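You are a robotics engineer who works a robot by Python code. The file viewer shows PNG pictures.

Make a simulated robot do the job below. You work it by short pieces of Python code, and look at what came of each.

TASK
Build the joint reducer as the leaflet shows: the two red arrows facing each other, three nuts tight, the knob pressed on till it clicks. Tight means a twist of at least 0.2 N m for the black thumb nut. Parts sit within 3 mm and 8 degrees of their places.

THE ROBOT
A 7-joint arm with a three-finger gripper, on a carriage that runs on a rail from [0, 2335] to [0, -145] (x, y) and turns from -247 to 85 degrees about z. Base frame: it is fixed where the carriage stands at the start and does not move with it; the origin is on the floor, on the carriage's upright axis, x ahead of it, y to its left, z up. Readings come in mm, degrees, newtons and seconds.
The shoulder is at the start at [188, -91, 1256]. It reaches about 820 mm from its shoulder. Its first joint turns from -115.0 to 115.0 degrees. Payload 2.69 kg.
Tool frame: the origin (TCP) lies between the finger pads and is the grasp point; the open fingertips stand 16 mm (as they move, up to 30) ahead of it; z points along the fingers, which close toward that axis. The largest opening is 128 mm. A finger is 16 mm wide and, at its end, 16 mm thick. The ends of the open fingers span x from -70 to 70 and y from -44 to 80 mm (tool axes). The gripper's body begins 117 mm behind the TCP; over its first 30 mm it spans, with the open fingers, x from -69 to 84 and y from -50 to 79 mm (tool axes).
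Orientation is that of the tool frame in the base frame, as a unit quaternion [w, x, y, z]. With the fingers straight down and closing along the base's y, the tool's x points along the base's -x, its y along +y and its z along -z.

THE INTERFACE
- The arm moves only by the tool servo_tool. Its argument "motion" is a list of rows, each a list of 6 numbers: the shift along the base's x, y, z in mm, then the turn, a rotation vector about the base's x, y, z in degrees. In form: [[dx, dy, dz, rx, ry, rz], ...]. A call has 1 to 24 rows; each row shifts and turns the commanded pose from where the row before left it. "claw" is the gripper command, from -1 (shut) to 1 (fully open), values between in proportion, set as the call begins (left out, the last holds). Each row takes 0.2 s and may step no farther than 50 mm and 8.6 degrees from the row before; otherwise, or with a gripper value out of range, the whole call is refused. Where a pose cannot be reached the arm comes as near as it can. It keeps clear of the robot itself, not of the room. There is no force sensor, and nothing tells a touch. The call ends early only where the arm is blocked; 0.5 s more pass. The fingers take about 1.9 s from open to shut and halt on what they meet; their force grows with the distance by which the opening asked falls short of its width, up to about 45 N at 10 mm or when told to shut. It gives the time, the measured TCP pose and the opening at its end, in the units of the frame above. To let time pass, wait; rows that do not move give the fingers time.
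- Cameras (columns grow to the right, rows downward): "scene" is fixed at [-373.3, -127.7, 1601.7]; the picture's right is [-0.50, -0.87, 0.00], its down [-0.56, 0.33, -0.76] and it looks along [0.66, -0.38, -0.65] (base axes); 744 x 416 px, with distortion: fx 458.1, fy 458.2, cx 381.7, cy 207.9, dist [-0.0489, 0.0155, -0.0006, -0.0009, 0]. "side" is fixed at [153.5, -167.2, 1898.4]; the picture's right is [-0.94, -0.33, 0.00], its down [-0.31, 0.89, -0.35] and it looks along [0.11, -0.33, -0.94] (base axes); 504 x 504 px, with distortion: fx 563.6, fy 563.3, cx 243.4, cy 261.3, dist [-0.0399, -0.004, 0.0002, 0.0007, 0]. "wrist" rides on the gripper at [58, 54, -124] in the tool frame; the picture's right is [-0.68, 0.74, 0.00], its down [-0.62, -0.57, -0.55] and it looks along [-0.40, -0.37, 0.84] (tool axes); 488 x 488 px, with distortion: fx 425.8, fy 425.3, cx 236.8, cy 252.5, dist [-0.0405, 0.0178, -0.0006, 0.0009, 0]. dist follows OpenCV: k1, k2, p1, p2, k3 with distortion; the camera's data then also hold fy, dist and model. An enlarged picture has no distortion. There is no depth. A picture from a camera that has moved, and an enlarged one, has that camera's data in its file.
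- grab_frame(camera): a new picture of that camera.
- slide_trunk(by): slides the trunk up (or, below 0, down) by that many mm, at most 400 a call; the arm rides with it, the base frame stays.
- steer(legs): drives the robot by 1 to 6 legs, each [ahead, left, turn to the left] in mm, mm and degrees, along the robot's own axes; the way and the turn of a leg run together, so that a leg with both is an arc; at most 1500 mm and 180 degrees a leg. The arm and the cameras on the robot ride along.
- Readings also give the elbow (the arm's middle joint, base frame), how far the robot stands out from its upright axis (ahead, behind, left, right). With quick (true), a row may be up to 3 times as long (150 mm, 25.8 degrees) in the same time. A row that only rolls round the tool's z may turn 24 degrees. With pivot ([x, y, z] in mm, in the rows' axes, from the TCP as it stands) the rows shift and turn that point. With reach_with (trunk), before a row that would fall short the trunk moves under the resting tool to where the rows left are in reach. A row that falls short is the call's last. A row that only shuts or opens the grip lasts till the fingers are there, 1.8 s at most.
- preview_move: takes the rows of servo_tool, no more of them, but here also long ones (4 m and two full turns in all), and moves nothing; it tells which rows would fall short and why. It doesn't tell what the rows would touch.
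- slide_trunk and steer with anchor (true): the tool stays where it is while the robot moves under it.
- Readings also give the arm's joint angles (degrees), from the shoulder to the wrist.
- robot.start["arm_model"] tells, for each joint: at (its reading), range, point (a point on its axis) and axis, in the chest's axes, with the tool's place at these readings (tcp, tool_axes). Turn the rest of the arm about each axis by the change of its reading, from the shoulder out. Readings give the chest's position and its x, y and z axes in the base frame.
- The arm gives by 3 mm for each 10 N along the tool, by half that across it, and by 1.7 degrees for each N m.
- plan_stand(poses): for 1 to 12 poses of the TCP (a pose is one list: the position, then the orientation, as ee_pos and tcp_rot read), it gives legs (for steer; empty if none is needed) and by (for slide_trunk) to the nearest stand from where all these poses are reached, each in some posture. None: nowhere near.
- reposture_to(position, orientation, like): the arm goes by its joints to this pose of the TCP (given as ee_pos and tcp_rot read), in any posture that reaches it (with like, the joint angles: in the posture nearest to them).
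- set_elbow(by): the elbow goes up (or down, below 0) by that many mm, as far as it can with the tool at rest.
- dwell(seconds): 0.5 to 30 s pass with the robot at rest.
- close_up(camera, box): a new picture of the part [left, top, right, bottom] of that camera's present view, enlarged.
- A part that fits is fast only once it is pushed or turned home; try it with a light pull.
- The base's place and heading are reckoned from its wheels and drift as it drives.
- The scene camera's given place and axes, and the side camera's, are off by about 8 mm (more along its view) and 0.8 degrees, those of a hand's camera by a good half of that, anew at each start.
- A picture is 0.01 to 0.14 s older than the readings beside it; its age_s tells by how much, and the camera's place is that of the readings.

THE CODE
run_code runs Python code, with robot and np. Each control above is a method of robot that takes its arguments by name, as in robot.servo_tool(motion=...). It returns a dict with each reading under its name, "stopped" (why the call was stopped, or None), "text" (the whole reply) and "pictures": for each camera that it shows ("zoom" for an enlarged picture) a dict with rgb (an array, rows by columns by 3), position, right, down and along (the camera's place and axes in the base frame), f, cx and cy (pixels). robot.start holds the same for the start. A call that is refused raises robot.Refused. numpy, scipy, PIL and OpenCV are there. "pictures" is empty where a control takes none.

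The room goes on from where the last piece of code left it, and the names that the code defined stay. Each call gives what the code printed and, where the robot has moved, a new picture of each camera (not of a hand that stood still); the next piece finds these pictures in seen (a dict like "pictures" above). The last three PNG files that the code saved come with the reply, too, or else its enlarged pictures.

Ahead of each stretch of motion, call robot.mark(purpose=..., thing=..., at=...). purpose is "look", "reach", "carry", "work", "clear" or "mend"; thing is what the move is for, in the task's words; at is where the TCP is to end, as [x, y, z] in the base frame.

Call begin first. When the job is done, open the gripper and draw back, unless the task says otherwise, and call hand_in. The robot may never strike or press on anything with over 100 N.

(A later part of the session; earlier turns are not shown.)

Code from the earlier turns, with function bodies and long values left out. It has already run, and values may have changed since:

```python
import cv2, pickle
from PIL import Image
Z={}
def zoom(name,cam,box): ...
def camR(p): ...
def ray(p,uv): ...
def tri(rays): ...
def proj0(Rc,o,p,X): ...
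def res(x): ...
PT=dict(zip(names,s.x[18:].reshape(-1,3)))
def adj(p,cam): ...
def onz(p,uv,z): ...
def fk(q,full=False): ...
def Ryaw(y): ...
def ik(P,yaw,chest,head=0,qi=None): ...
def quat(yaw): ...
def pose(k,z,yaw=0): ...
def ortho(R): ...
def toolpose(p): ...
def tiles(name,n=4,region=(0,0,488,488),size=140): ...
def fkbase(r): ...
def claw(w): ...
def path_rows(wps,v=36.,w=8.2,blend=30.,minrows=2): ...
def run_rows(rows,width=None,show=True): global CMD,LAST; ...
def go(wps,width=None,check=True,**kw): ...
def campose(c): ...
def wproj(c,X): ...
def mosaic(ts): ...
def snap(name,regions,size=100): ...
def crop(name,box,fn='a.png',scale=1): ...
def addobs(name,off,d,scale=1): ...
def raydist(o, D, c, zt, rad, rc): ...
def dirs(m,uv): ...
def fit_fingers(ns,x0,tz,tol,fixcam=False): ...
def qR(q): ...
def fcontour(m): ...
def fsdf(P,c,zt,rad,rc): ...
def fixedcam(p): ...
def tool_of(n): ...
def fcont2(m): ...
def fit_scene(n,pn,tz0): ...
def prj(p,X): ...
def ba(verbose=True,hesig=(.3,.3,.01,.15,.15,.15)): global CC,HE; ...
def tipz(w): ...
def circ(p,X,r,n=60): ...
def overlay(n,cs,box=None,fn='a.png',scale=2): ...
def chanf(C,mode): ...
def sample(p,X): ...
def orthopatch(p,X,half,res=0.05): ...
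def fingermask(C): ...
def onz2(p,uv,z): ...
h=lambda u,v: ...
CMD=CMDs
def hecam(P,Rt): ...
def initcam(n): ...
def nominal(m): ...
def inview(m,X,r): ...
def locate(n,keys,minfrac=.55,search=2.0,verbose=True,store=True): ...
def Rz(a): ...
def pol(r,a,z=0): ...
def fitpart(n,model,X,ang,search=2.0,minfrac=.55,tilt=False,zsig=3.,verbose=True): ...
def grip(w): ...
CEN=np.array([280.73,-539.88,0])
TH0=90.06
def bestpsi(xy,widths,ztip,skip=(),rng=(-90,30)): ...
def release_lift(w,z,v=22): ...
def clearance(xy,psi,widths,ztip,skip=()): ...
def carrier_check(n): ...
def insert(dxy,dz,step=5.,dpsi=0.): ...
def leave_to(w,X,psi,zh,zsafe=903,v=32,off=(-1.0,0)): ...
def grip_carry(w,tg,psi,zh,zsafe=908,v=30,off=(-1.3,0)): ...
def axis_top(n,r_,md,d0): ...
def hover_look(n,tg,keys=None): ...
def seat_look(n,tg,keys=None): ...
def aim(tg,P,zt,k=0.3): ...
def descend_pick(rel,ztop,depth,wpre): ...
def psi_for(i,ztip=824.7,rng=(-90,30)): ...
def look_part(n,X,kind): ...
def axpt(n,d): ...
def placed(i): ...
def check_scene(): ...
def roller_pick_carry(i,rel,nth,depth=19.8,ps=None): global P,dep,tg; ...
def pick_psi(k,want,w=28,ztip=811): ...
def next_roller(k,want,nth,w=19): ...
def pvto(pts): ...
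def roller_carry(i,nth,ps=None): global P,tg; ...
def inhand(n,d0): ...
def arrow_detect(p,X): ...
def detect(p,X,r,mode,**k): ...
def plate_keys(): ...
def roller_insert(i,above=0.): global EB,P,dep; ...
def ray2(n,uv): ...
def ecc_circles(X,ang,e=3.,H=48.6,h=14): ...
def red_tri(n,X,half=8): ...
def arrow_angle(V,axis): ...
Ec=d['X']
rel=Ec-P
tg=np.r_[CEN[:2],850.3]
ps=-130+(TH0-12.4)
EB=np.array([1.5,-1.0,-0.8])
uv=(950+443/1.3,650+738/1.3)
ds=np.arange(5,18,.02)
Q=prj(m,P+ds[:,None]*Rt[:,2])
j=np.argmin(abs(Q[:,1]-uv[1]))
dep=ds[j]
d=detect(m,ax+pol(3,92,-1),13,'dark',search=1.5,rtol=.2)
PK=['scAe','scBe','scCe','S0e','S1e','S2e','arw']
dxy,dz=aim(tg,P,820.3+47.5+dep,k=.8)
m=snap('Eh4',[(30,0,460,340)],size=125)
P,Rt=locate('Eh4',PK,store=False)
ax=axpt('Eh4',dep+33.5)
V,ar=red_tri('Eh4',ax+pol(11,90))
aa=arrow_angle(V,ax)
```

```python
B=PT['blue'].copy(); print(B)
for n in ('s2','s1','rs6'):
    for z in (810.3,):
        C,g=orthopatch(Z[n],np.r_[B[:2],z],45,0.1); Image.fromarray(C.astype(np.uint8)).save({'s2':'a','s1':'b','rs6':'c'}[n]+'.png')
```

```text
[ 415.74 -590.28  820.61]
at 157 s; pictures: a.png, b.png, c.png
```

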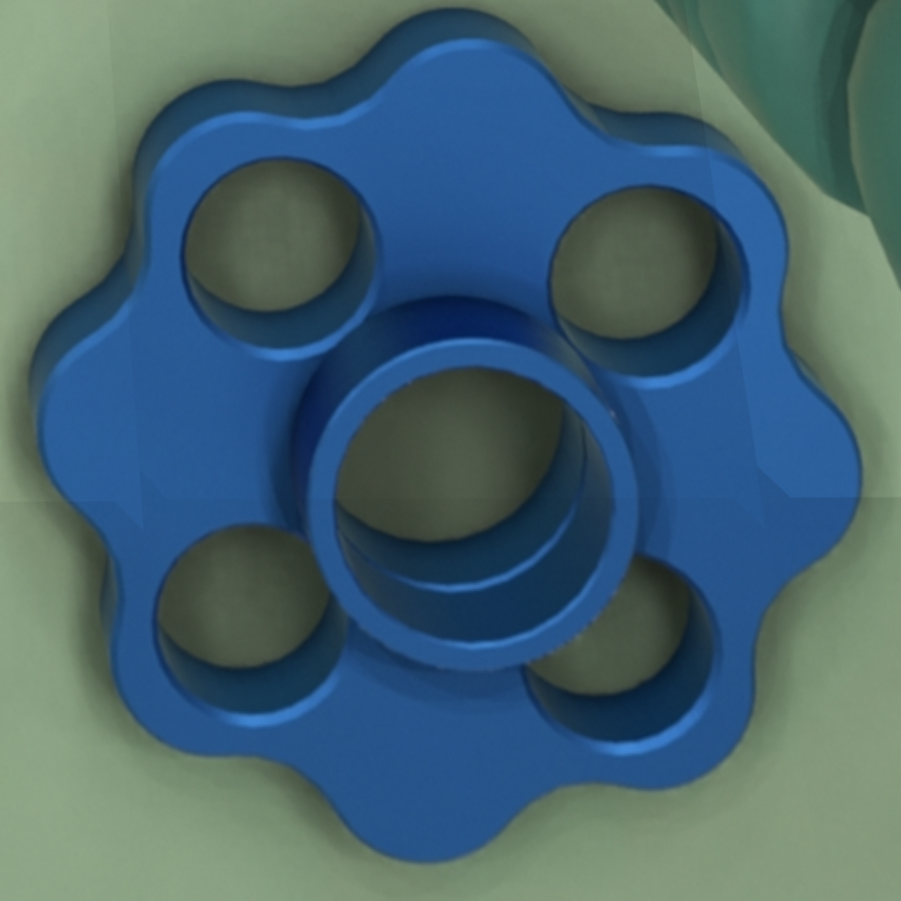

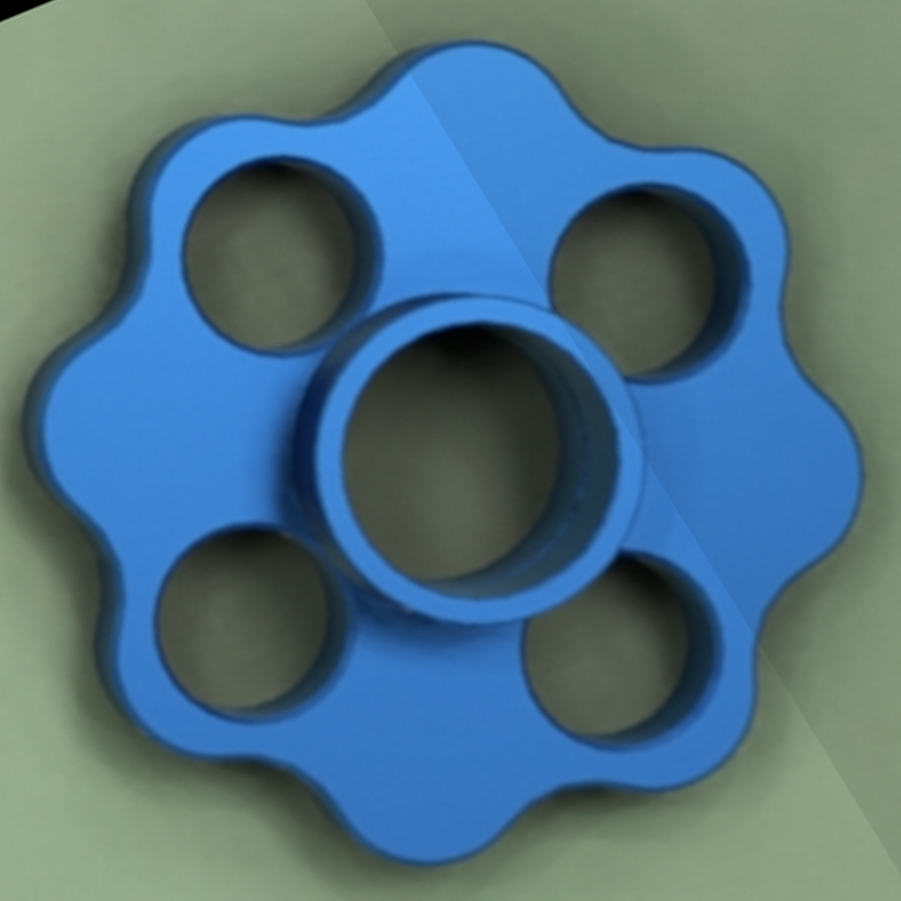

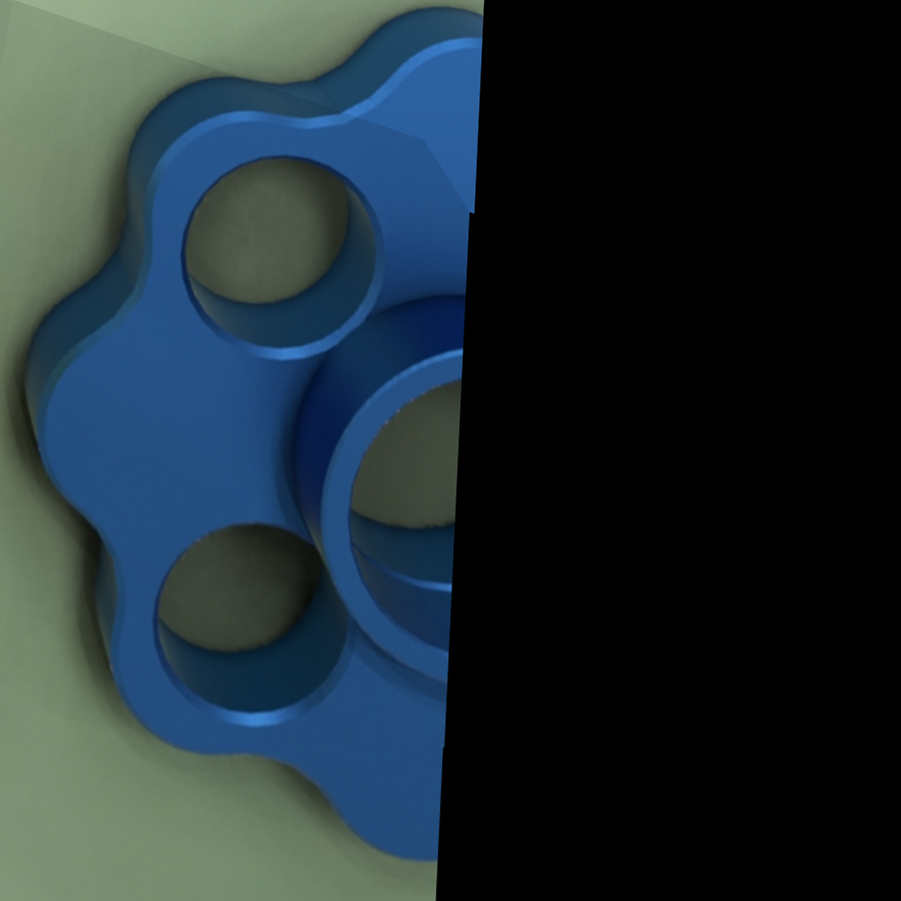

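```python
PT['blue']=np.array([416.0,-590.8,820.3])
robot.mark(purpose='clear',thing='white eccentric shaft',at=[280,-540,908])
release_lift(21,908)
robot.mark(purpose='reach',thing='blue lobed disc',at=[416,-591,843])
go([[414.8,-589.8,908,-37],[414.8,-589.8,864,-37]],width=48,v=32,blend=28)
m=snap('Bh',[(110,70,380,310)],size=105); P,Rt=initcam('Bh')
BLUM=[(pol(26,90*i),10.15,'any') for i in range(4)]+[((0,0,10),15.6,'any'),((0,0,10),13.9,'any')]
yb=fitpart('Bh',BLUM,[416,-590.8,810.3],40.7,search=2.5,minfrac=.3); print('rel',yb[:3]-P)
def blue_circ(y): return [(y[:3]+Rz(y[3])@np.array(l,float),r_) for l,r_,_ in BLUM]
overlay('Bh',blue_circ(yb),scale=1); check_scene()
```

```text
t 158.7 cmd [ 279.34 -539.    908.    -55.4 ] err [-0.24 -0.9  -1.1 ] [ 0.26 -0.01 -0.14] w 21.5 q [-14.  68.  35. 112. -10.  39. -33.] stop None
t 160.8 cmd [ 414.8 -589.8  864.   -37. ] err [ 1.5 -1.4 -1. ] [-0.04 -0.11 -0.09] w 48.2 q [-10.  47.  53.  84. -13.  50. -38.] stop None
Bh 6 res [0.4 0.5 1.6 0.3 2.6 0.3] pose [ 415.72 -591.74  809.63   40.64   -0.     -0.  ]
rel [ -0.84  -0.63 -53.33]
at 161 s; pictures: scene, wrist, side, a.png, b.png
```

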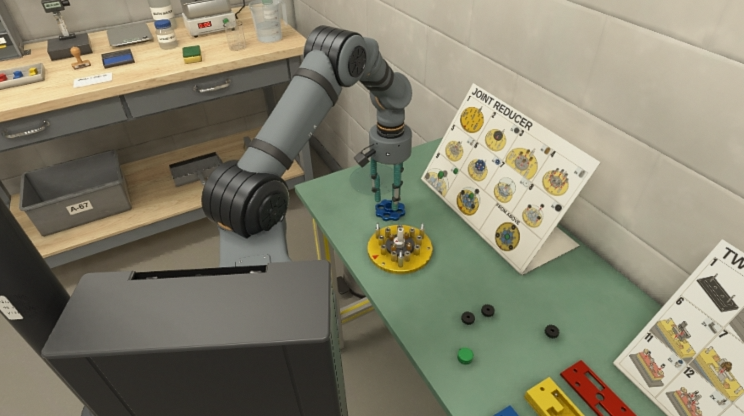

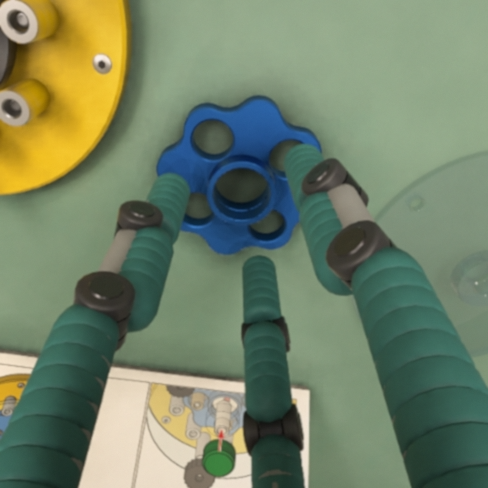

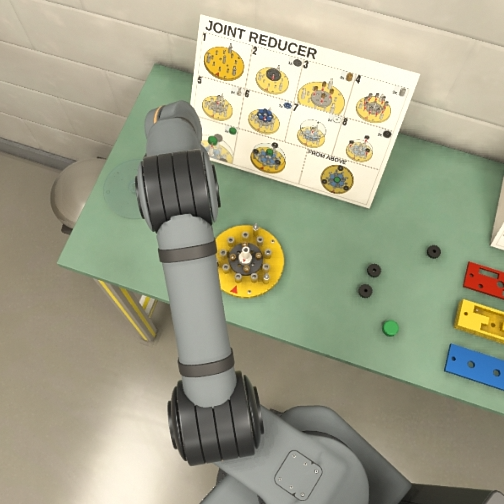

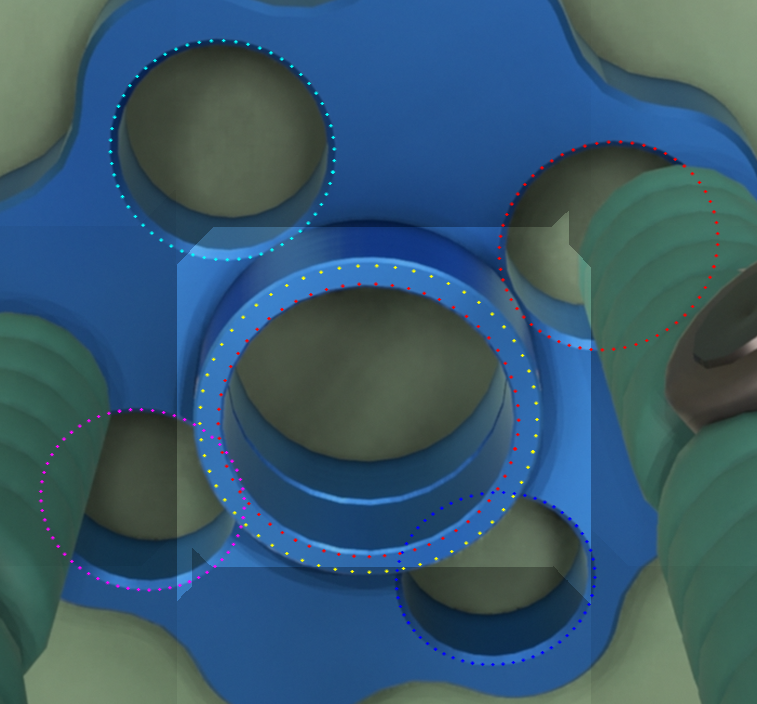

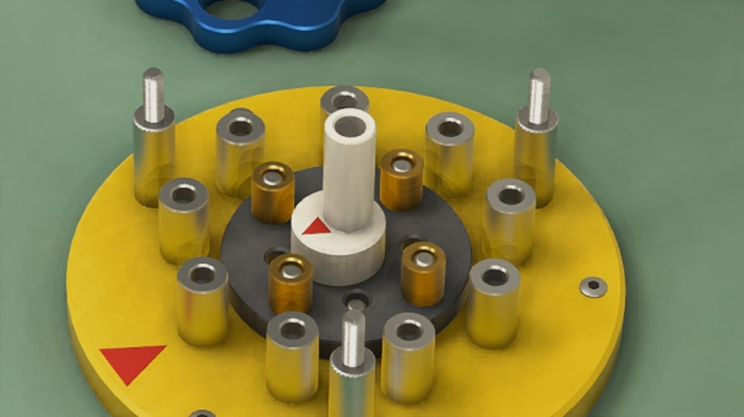

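```python
run_rows([[-.5,-.4,-2.5,0,0,0],[-.2,-.1,-5,0,0,0],[0,0,-5.2,0,0,0],[0,0,-4.5,0,0,0],[0,0,-2.5,0,0,0],[0,0,-1,0,0,0]])
m=snap('Bg',[(110,90,380,310)],size=120); P,Rt=initcam('Bg')
yb=fitpart('Bg',BLUM,[P[0],P[1],P[2]-32.5],40.7,search=2.5,minfrac=.3); print('rel',yb[:3]-P)
assert -34.3<(yb[:3]-P)[2]<-30.5
grip(24)
m=snap('Bg2',[(110,90,380,310)],size=120); P,Rt=initcam('Bg2')
yb=fitpart('Bg2',BLUM,[P[0],P[1],yb[2]],40.7,search=1.5,minfrac=.25); print('rel',yb[:3]-P)
overlay('Bg2',blue_circ(yb),scale=1)
```

```text
t 162.4 cmd [ 414.1 -590.3  843.3  -37. ] err [ 1.4 -1.1 -0.7] [-0.04 -0.11 -0.09] w 48.2 q [-10.  47.  56.  83. -12.  47. -37.] stop None
Bg 5 res [0.9 1.  0.1 2.1 0.4] pose [ 414.98 -591.11  810.19   40.76   -0.     -0.  ]
rel [ -0.26   0.16 -32.09]
t 163.4 cmd [ 414.1 -590.3  843.3  -37. ] err [ 1.5 -1.2 -0.7] [-0.07 -0.22 -0.09] w 31.7 q [-10.  47.  56.  83. -12.  47. -37.] stop None
Bg2 4 res [0.7 0.7 1.4 0.2] pose [ 415.28 -591.5   810.59   41.7     0.     -0.  ]
rel [ -0.02  -0.17 -31.66]
at 163 s; pictures: scene, wrist, side, a.png
```

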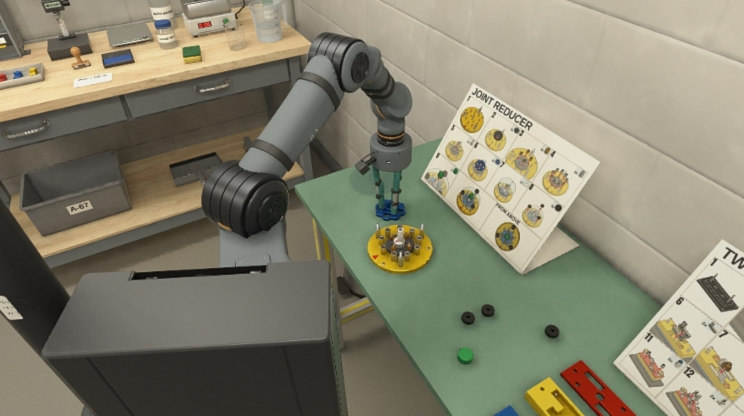

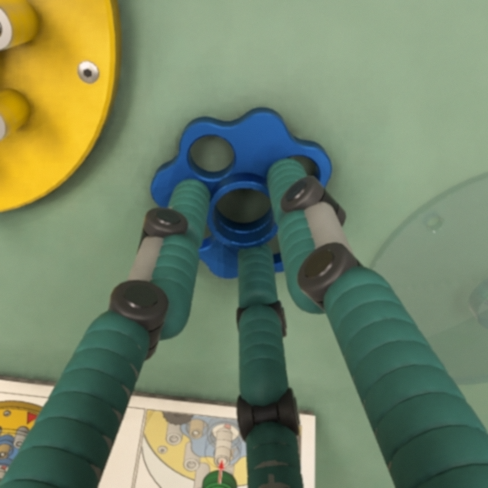

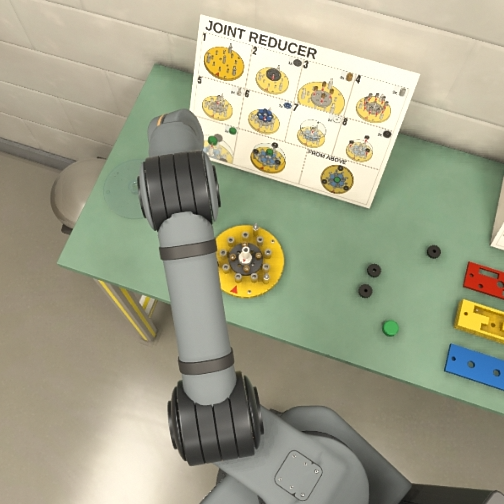

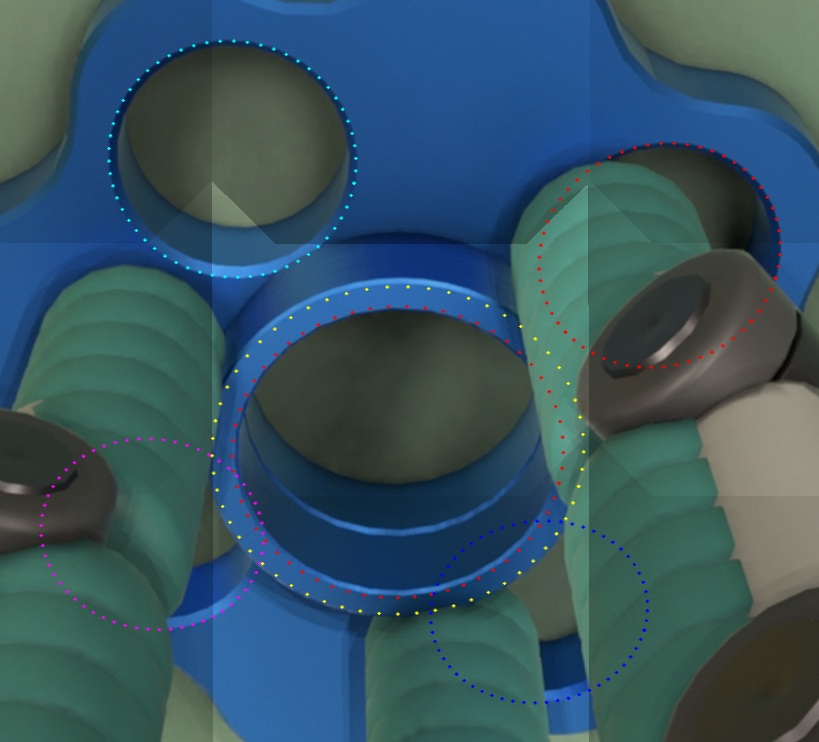

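```python
tg=CEN+pol(3,TH0,830.3); EB=np.array([1.35,-0.85,-0.9])
robot.mark(purpose='carry',thing='blue lobed disc onto the eccentric',at=[280.7,-536.9,864])
go([[CMD[0],CMD[1],930,CMD[3]],[tg[0]-EB[0],tg[1]-.8-EB[1],930,-56.1],[tg[0]-EB[0],tg[1]-.8-EB[1],883,-56.1]],v=24,blend=[30,12])
m=snap('Bh2',[(30,0,460,340)],size=120); P,Rt=locate('Bh2',PK,store=False)
yb=fitpart('Bh2',BLUM,[P[0],P[1],P[2]-32],22.6,search=1.5,minfrac=.25); print('rel',yb[:3]-P,'target-disc',tg-yb[:3])
crop('Bh2',(500,150,2100,1500),'a.png',0.7); overlay('Bh2',blue_circ(yb),fn='b.png',scale=1)
```

```text
t 166.6 cmd [ 279.38 -536.83  883.    -56.1 ] err [ 0.32 -0.47 -1.3 ] [ 0.05 -0.16 -0.26] w 31.7 q [-17.  70.  39. 111.  -8.  35. -32.] stop None
Bh2 feat {'scAe': 0.4, 'scCe': 0.2, 'S0e': 0.7, 'S2e': 0.4, 'arw': 0.1} 
  tool [ 280.58 -537.2   881.94] -cmd [ 1.2  -0.37 -1.06] rot [ 0.16 -0.24 -0.15] dev from reading [0.5  0.24 0.27 0.01 0.02 0.04]
Bh2 4 res [0.5 0.4 1.2 1.5] pose [ 280.53 -537.23  850.39   22.66    0.      0.  ]
rel [ -0.04  -0.03 -31.55] target-disc [  0.19   0.35 -20.09]
at 167 s; pictures: scene, wrist, side, a.png, b.png
```

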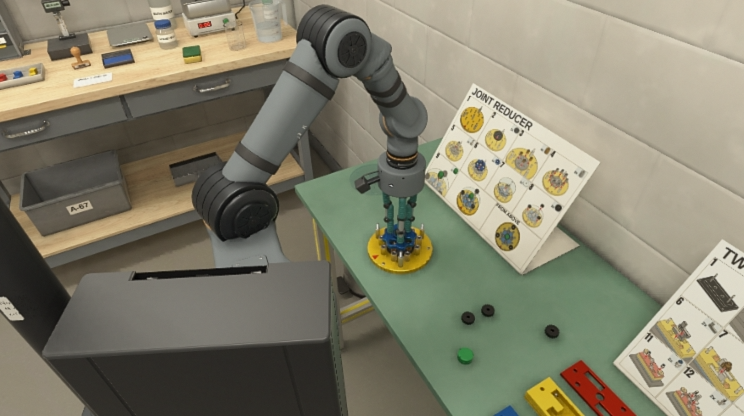

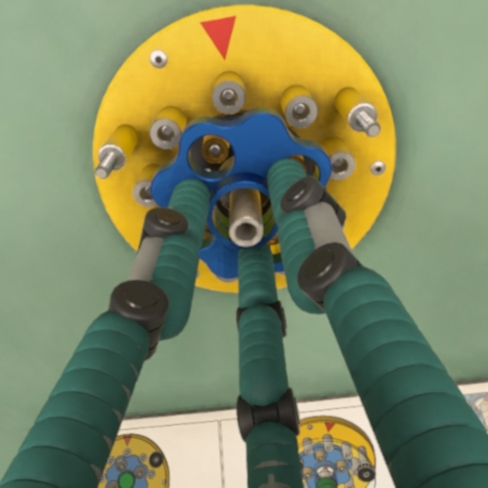

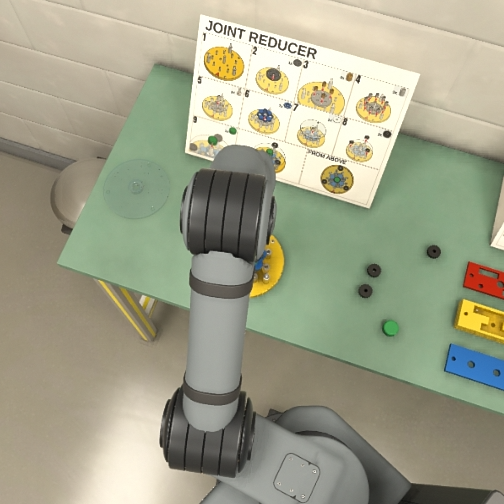

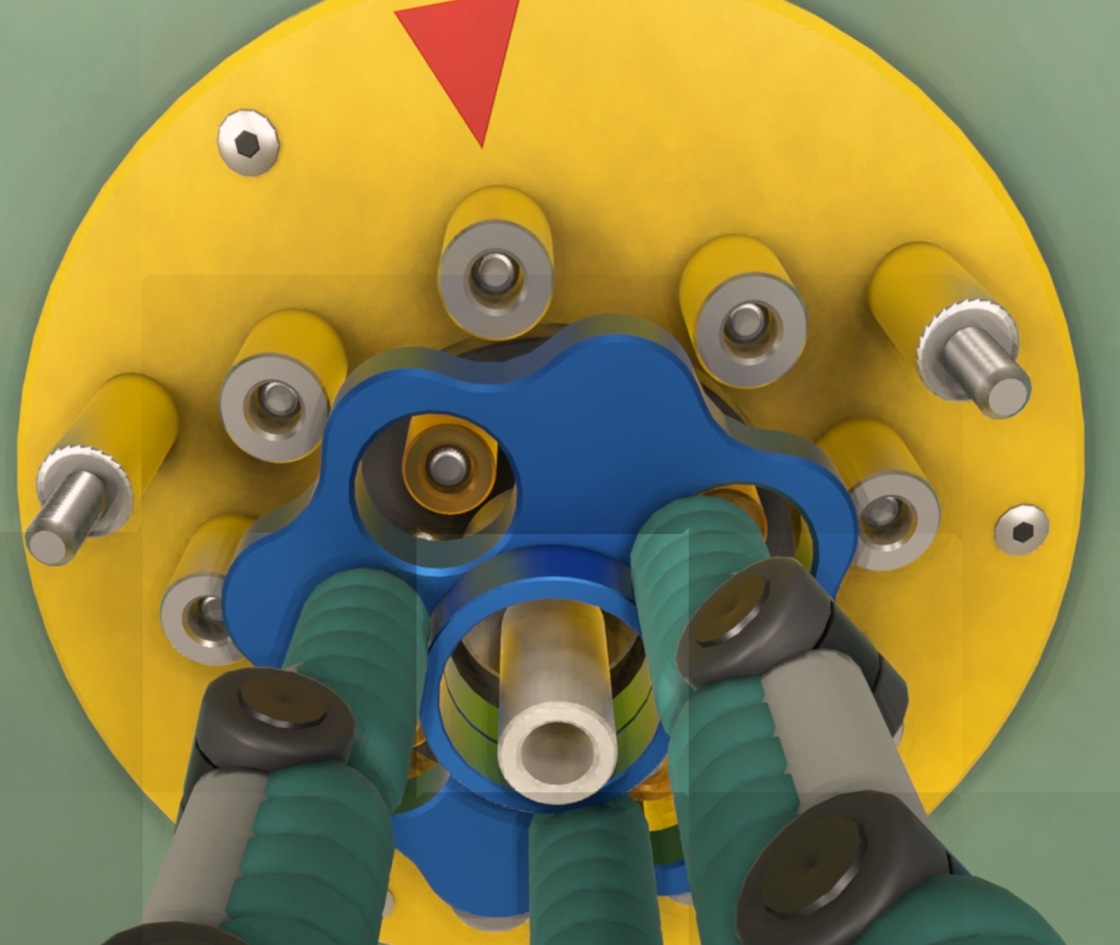

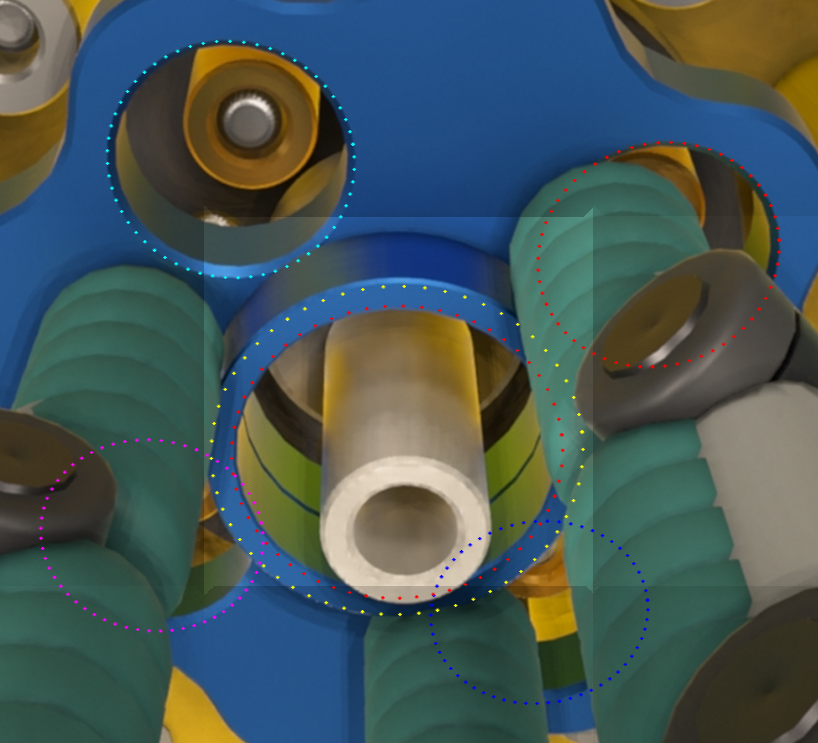

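```python
dxy,dz=aim(tg,P,864.8,k=.6); print(dxy,dz); insert(dxy,dz,step=3.)
m=snap('Bh3',[(30,0,460,340)],size=120); P,Rt=locate('Bh3',PK,store=False)
yb=fitpart('Bh3',BLUM,[P[0],P[1],P[2]-31.6],22.6,search=1.5,minfrac=.25); print('rel',yb[:3]-P,'target-disc',tg-yb[:3])
crop('Bh3',(500,150,2100,1500),'a.png',0.7)
```

```text
[0.09 0.51] -17.203993815405852
t 168.3 cmd [ 279.47 -536.32  865.8   -56.1 ] err [ 0.63 -1.18 -2.3 ] [-0.01 -0.26 -0.26] w 31.7 q [-17.  71.  42. 111.  -8.  31. -31.] stop None
Bh3 feat {'scAe': 0.8, 'scCe': 0.3, 'S0e': 0.6, 'S2e': 0.4, 'arw': 0.1} 
  tool [ 280.82 -537.31  863.99] -cmd [ 1.35 -0.99 -1.81] rot [ 0.08 -0.25 -0.13] dev from reading [ 0.68  0.38 -0.14  0.01  0.03 -0.  ]
Bh3 3 res [0.  2.  1.9] pose [ 280.74 -537.61  831.7    22.71   -0.     -0.  ]
rel [ -0.08  -0.3  -32.28] target-disc [-0.01  0.73 -1.4 ]
at 168 s; pictures: scene, wrist, side, a.png
```

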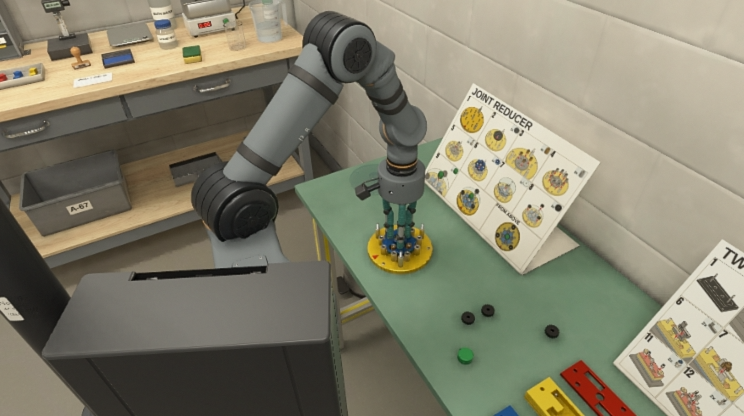

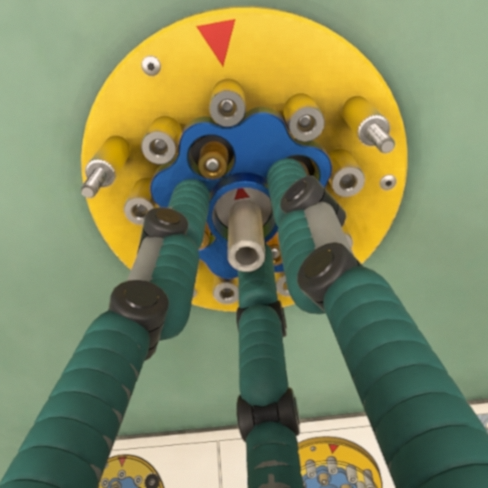

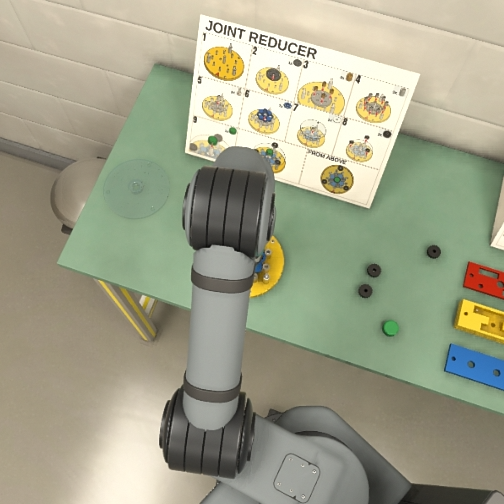

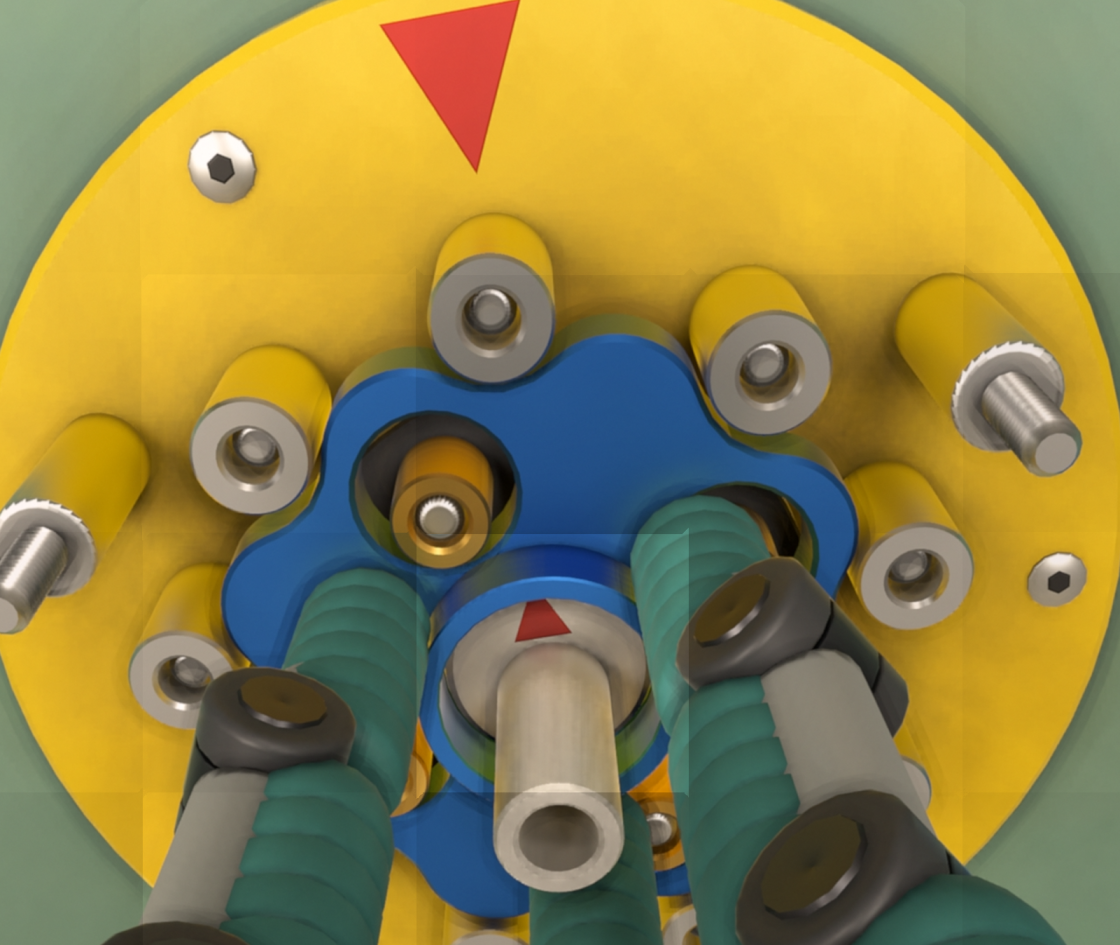

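```python
PT['cover']=np.array([560.1,-624.2,804.3])
def enh(C):
    C=C.astype(np.float32); L=np.log(C+5); L=cv2.GaussianBlur(L,(0,0),1); H=L-cv2.GaussianBlur(L,(0,0),25); return np.clip(128+H*1100,0,255).astype(np.uint8)
zoom('s_cv','side',[94,146,178,230]); zoom('c_cv','scene',[335,155,419,202]); fixedcam(Z['s_cv']); fixedcam(Z['c_cv'])
for n,fn in (('s5','a'),('Cv1','b'),('s_cv','c')):
    C,g=orthopatch(Z[n],PT['cover'],80,0.125); Image.fromarray(enh(C)).save(fn+'.png')
for d in (0,4,8,12):
    X=PT['cover'][:2]+d*np.array([-.74,.67])
    print(d,pvto([[CMD[0],CMD[1],925,CMD[3]],[500,-570,890,-56],[X[0]-8,X[1]+7,860,-56],[X[0],X[1],836,-56]]))
```

```text
0 every row is in reach
4 every row is in reach
8 every row is in reach
12 every row is in reach
at 168 s; pictures: scene, wrist, side, a.png, b.png, c.png
```

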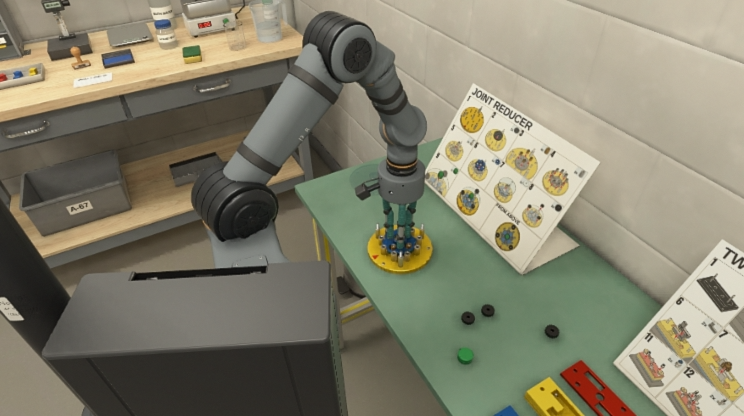

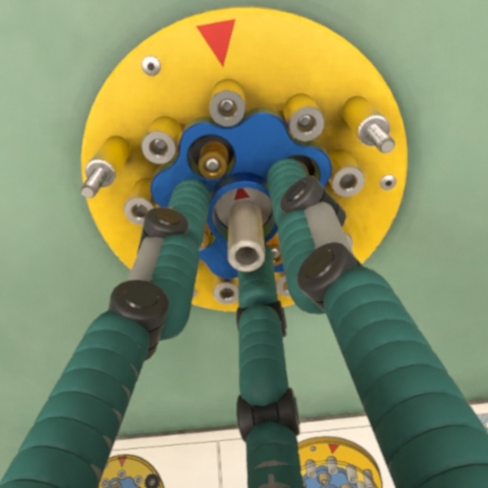

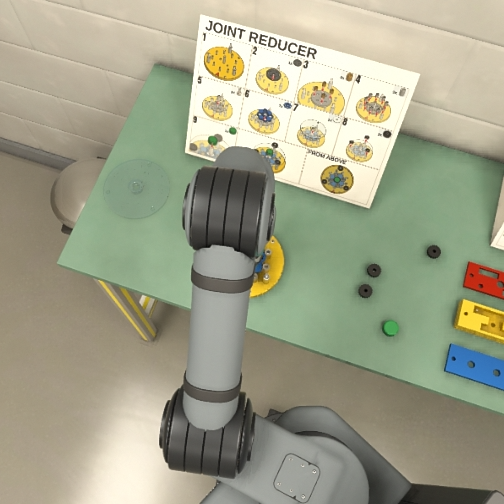

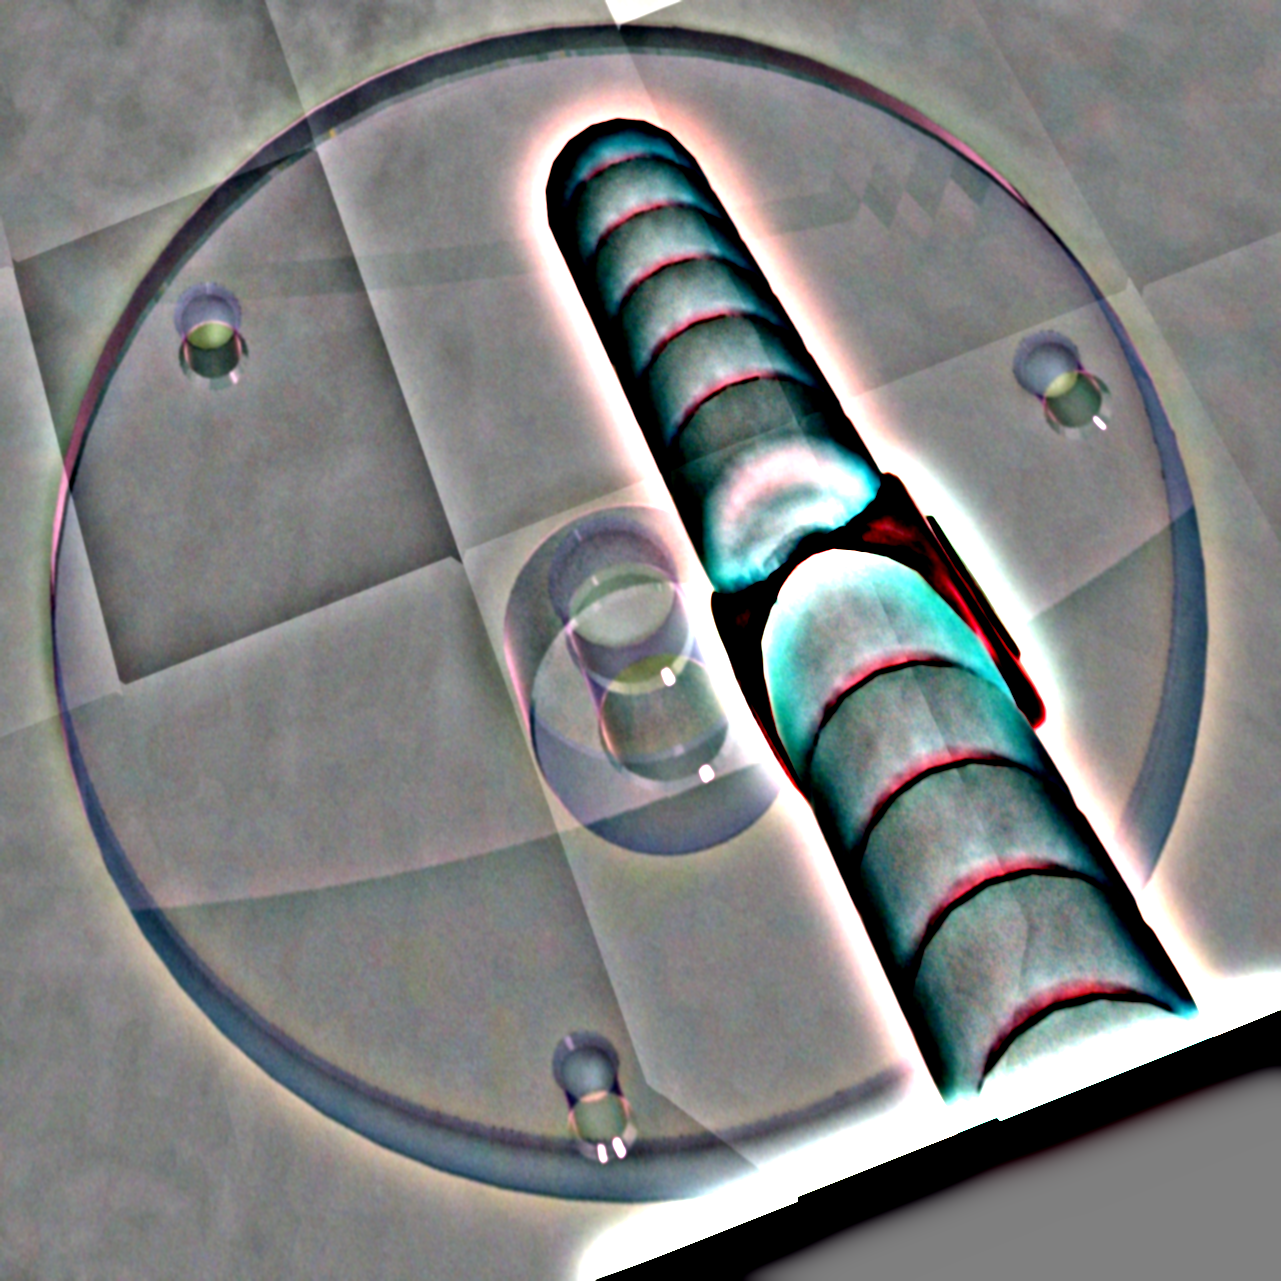

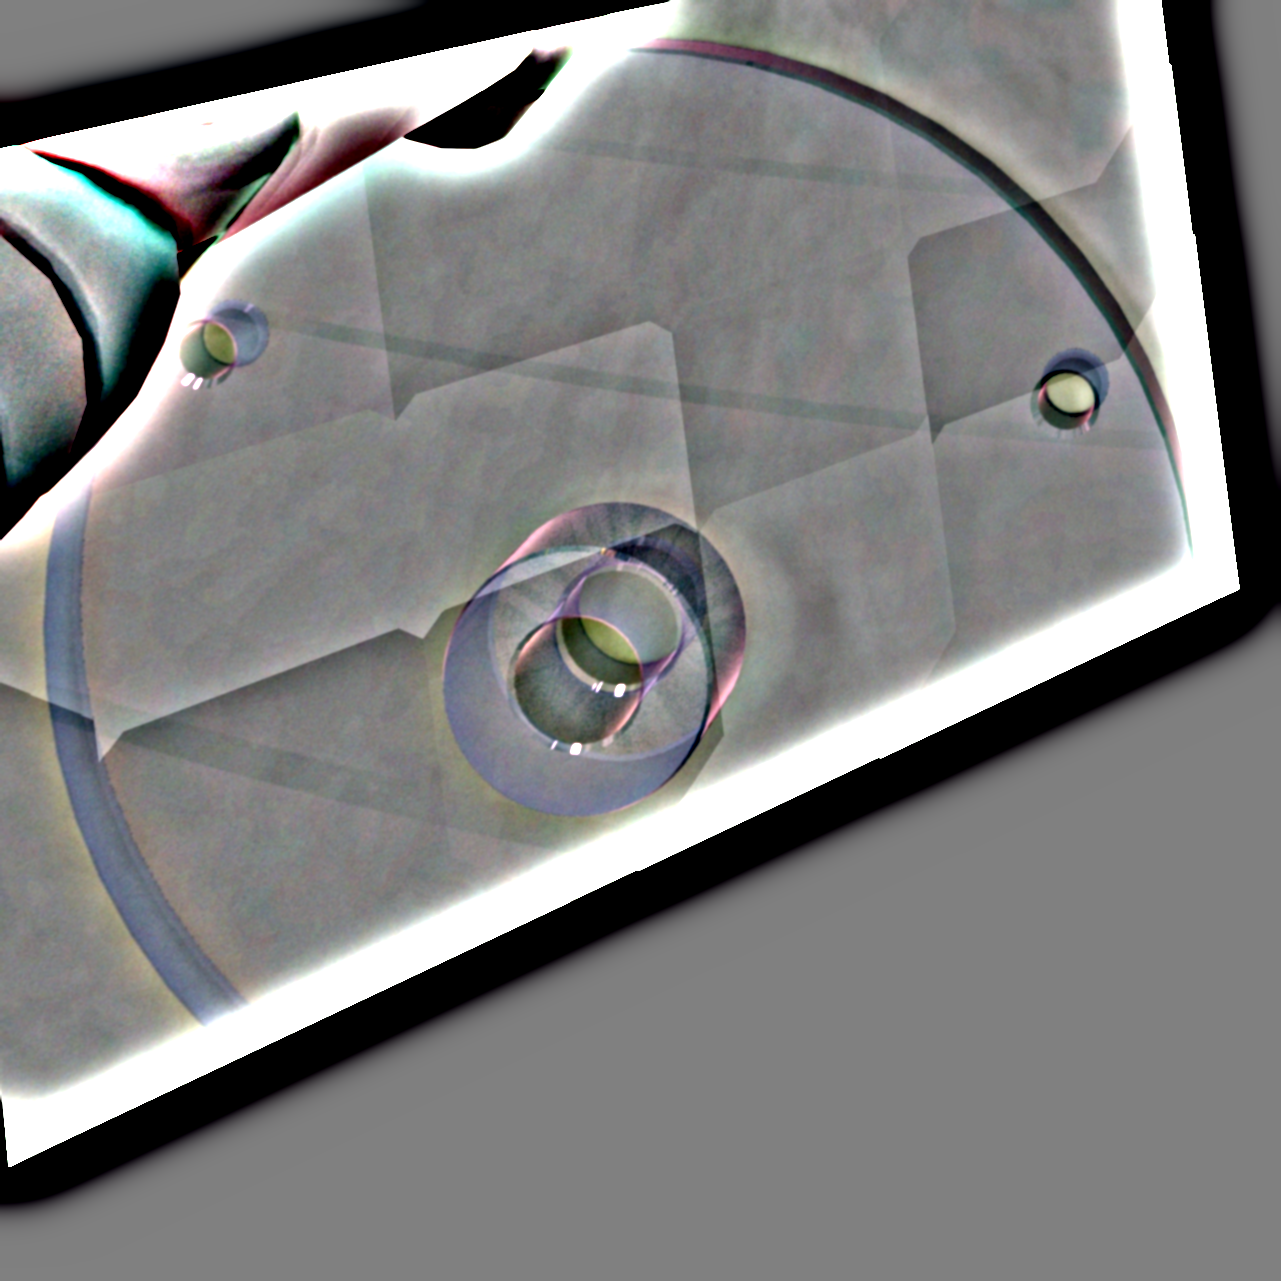

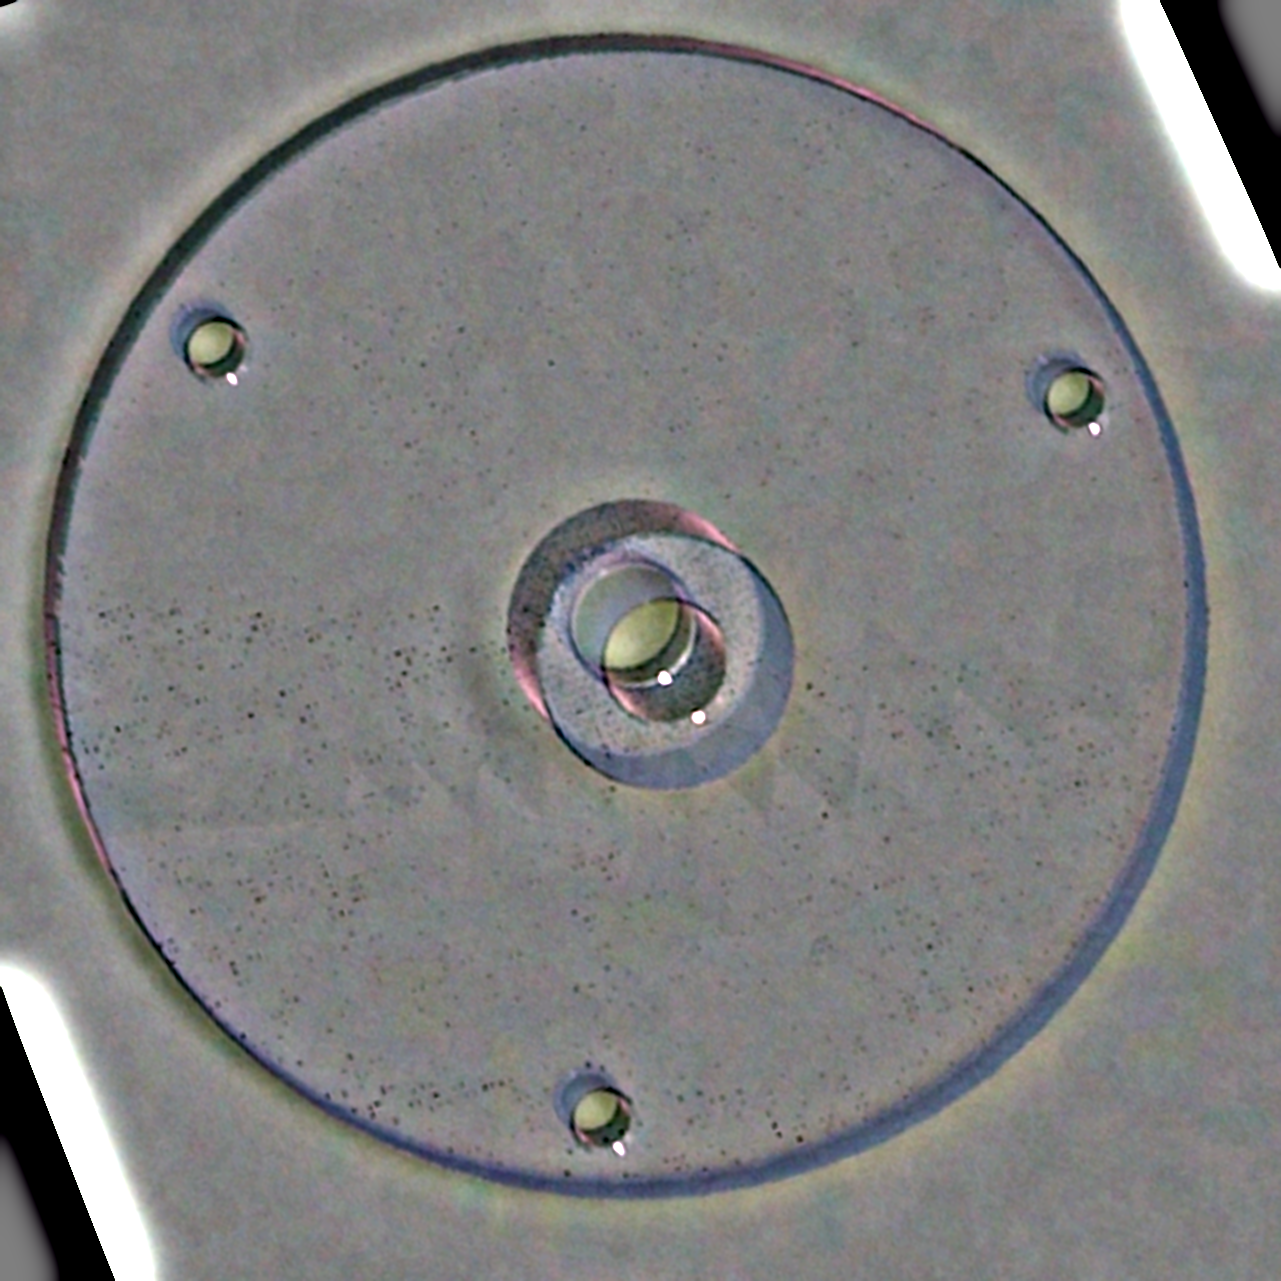

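```python
PT['cover']=np.array([558.9,-622.0,805.3])
robot.mark(purpose='clear',thing='blue lobed disc',at=[280,-537,910])
release_lift(38,910)
robot.mark(purpose='reach',thing='clear cover',at=[559,-622,837])
go([[540,-606,910,-59.5],[557.3,-620.2,859,-59.5]],width=50,v=30,blend=40)
m=snap('Ch',[(50,40,440,340)],size=120); P,Rt=initcam('Ch')
C,g=orthopatch(m,PT['cover'],80,0.125); Image.fromarray(enh(C)).save('a.png'); check_scene()
```

```text
t 169.9 cmd [ 279.47 -536.32  910.    -56.1 ] err [-0.57 -0.48 -2.7 ] [-0.01 -0.26 -0.11] w 37.6 q [-16.  69.  35. 112. -10.  39. -33.] stop None
t 172.9 cmd [ 557.3 -620.2  859.   -59.5] err [-0.3  1.4 -0.6] [-0.04  0.16 -0.25] w 49.5 q [ 10.   9.  78.  29. -26.  87. -10.] stop None
at 173 s; pictures: scene, wrist, side, a.png, b.png
```

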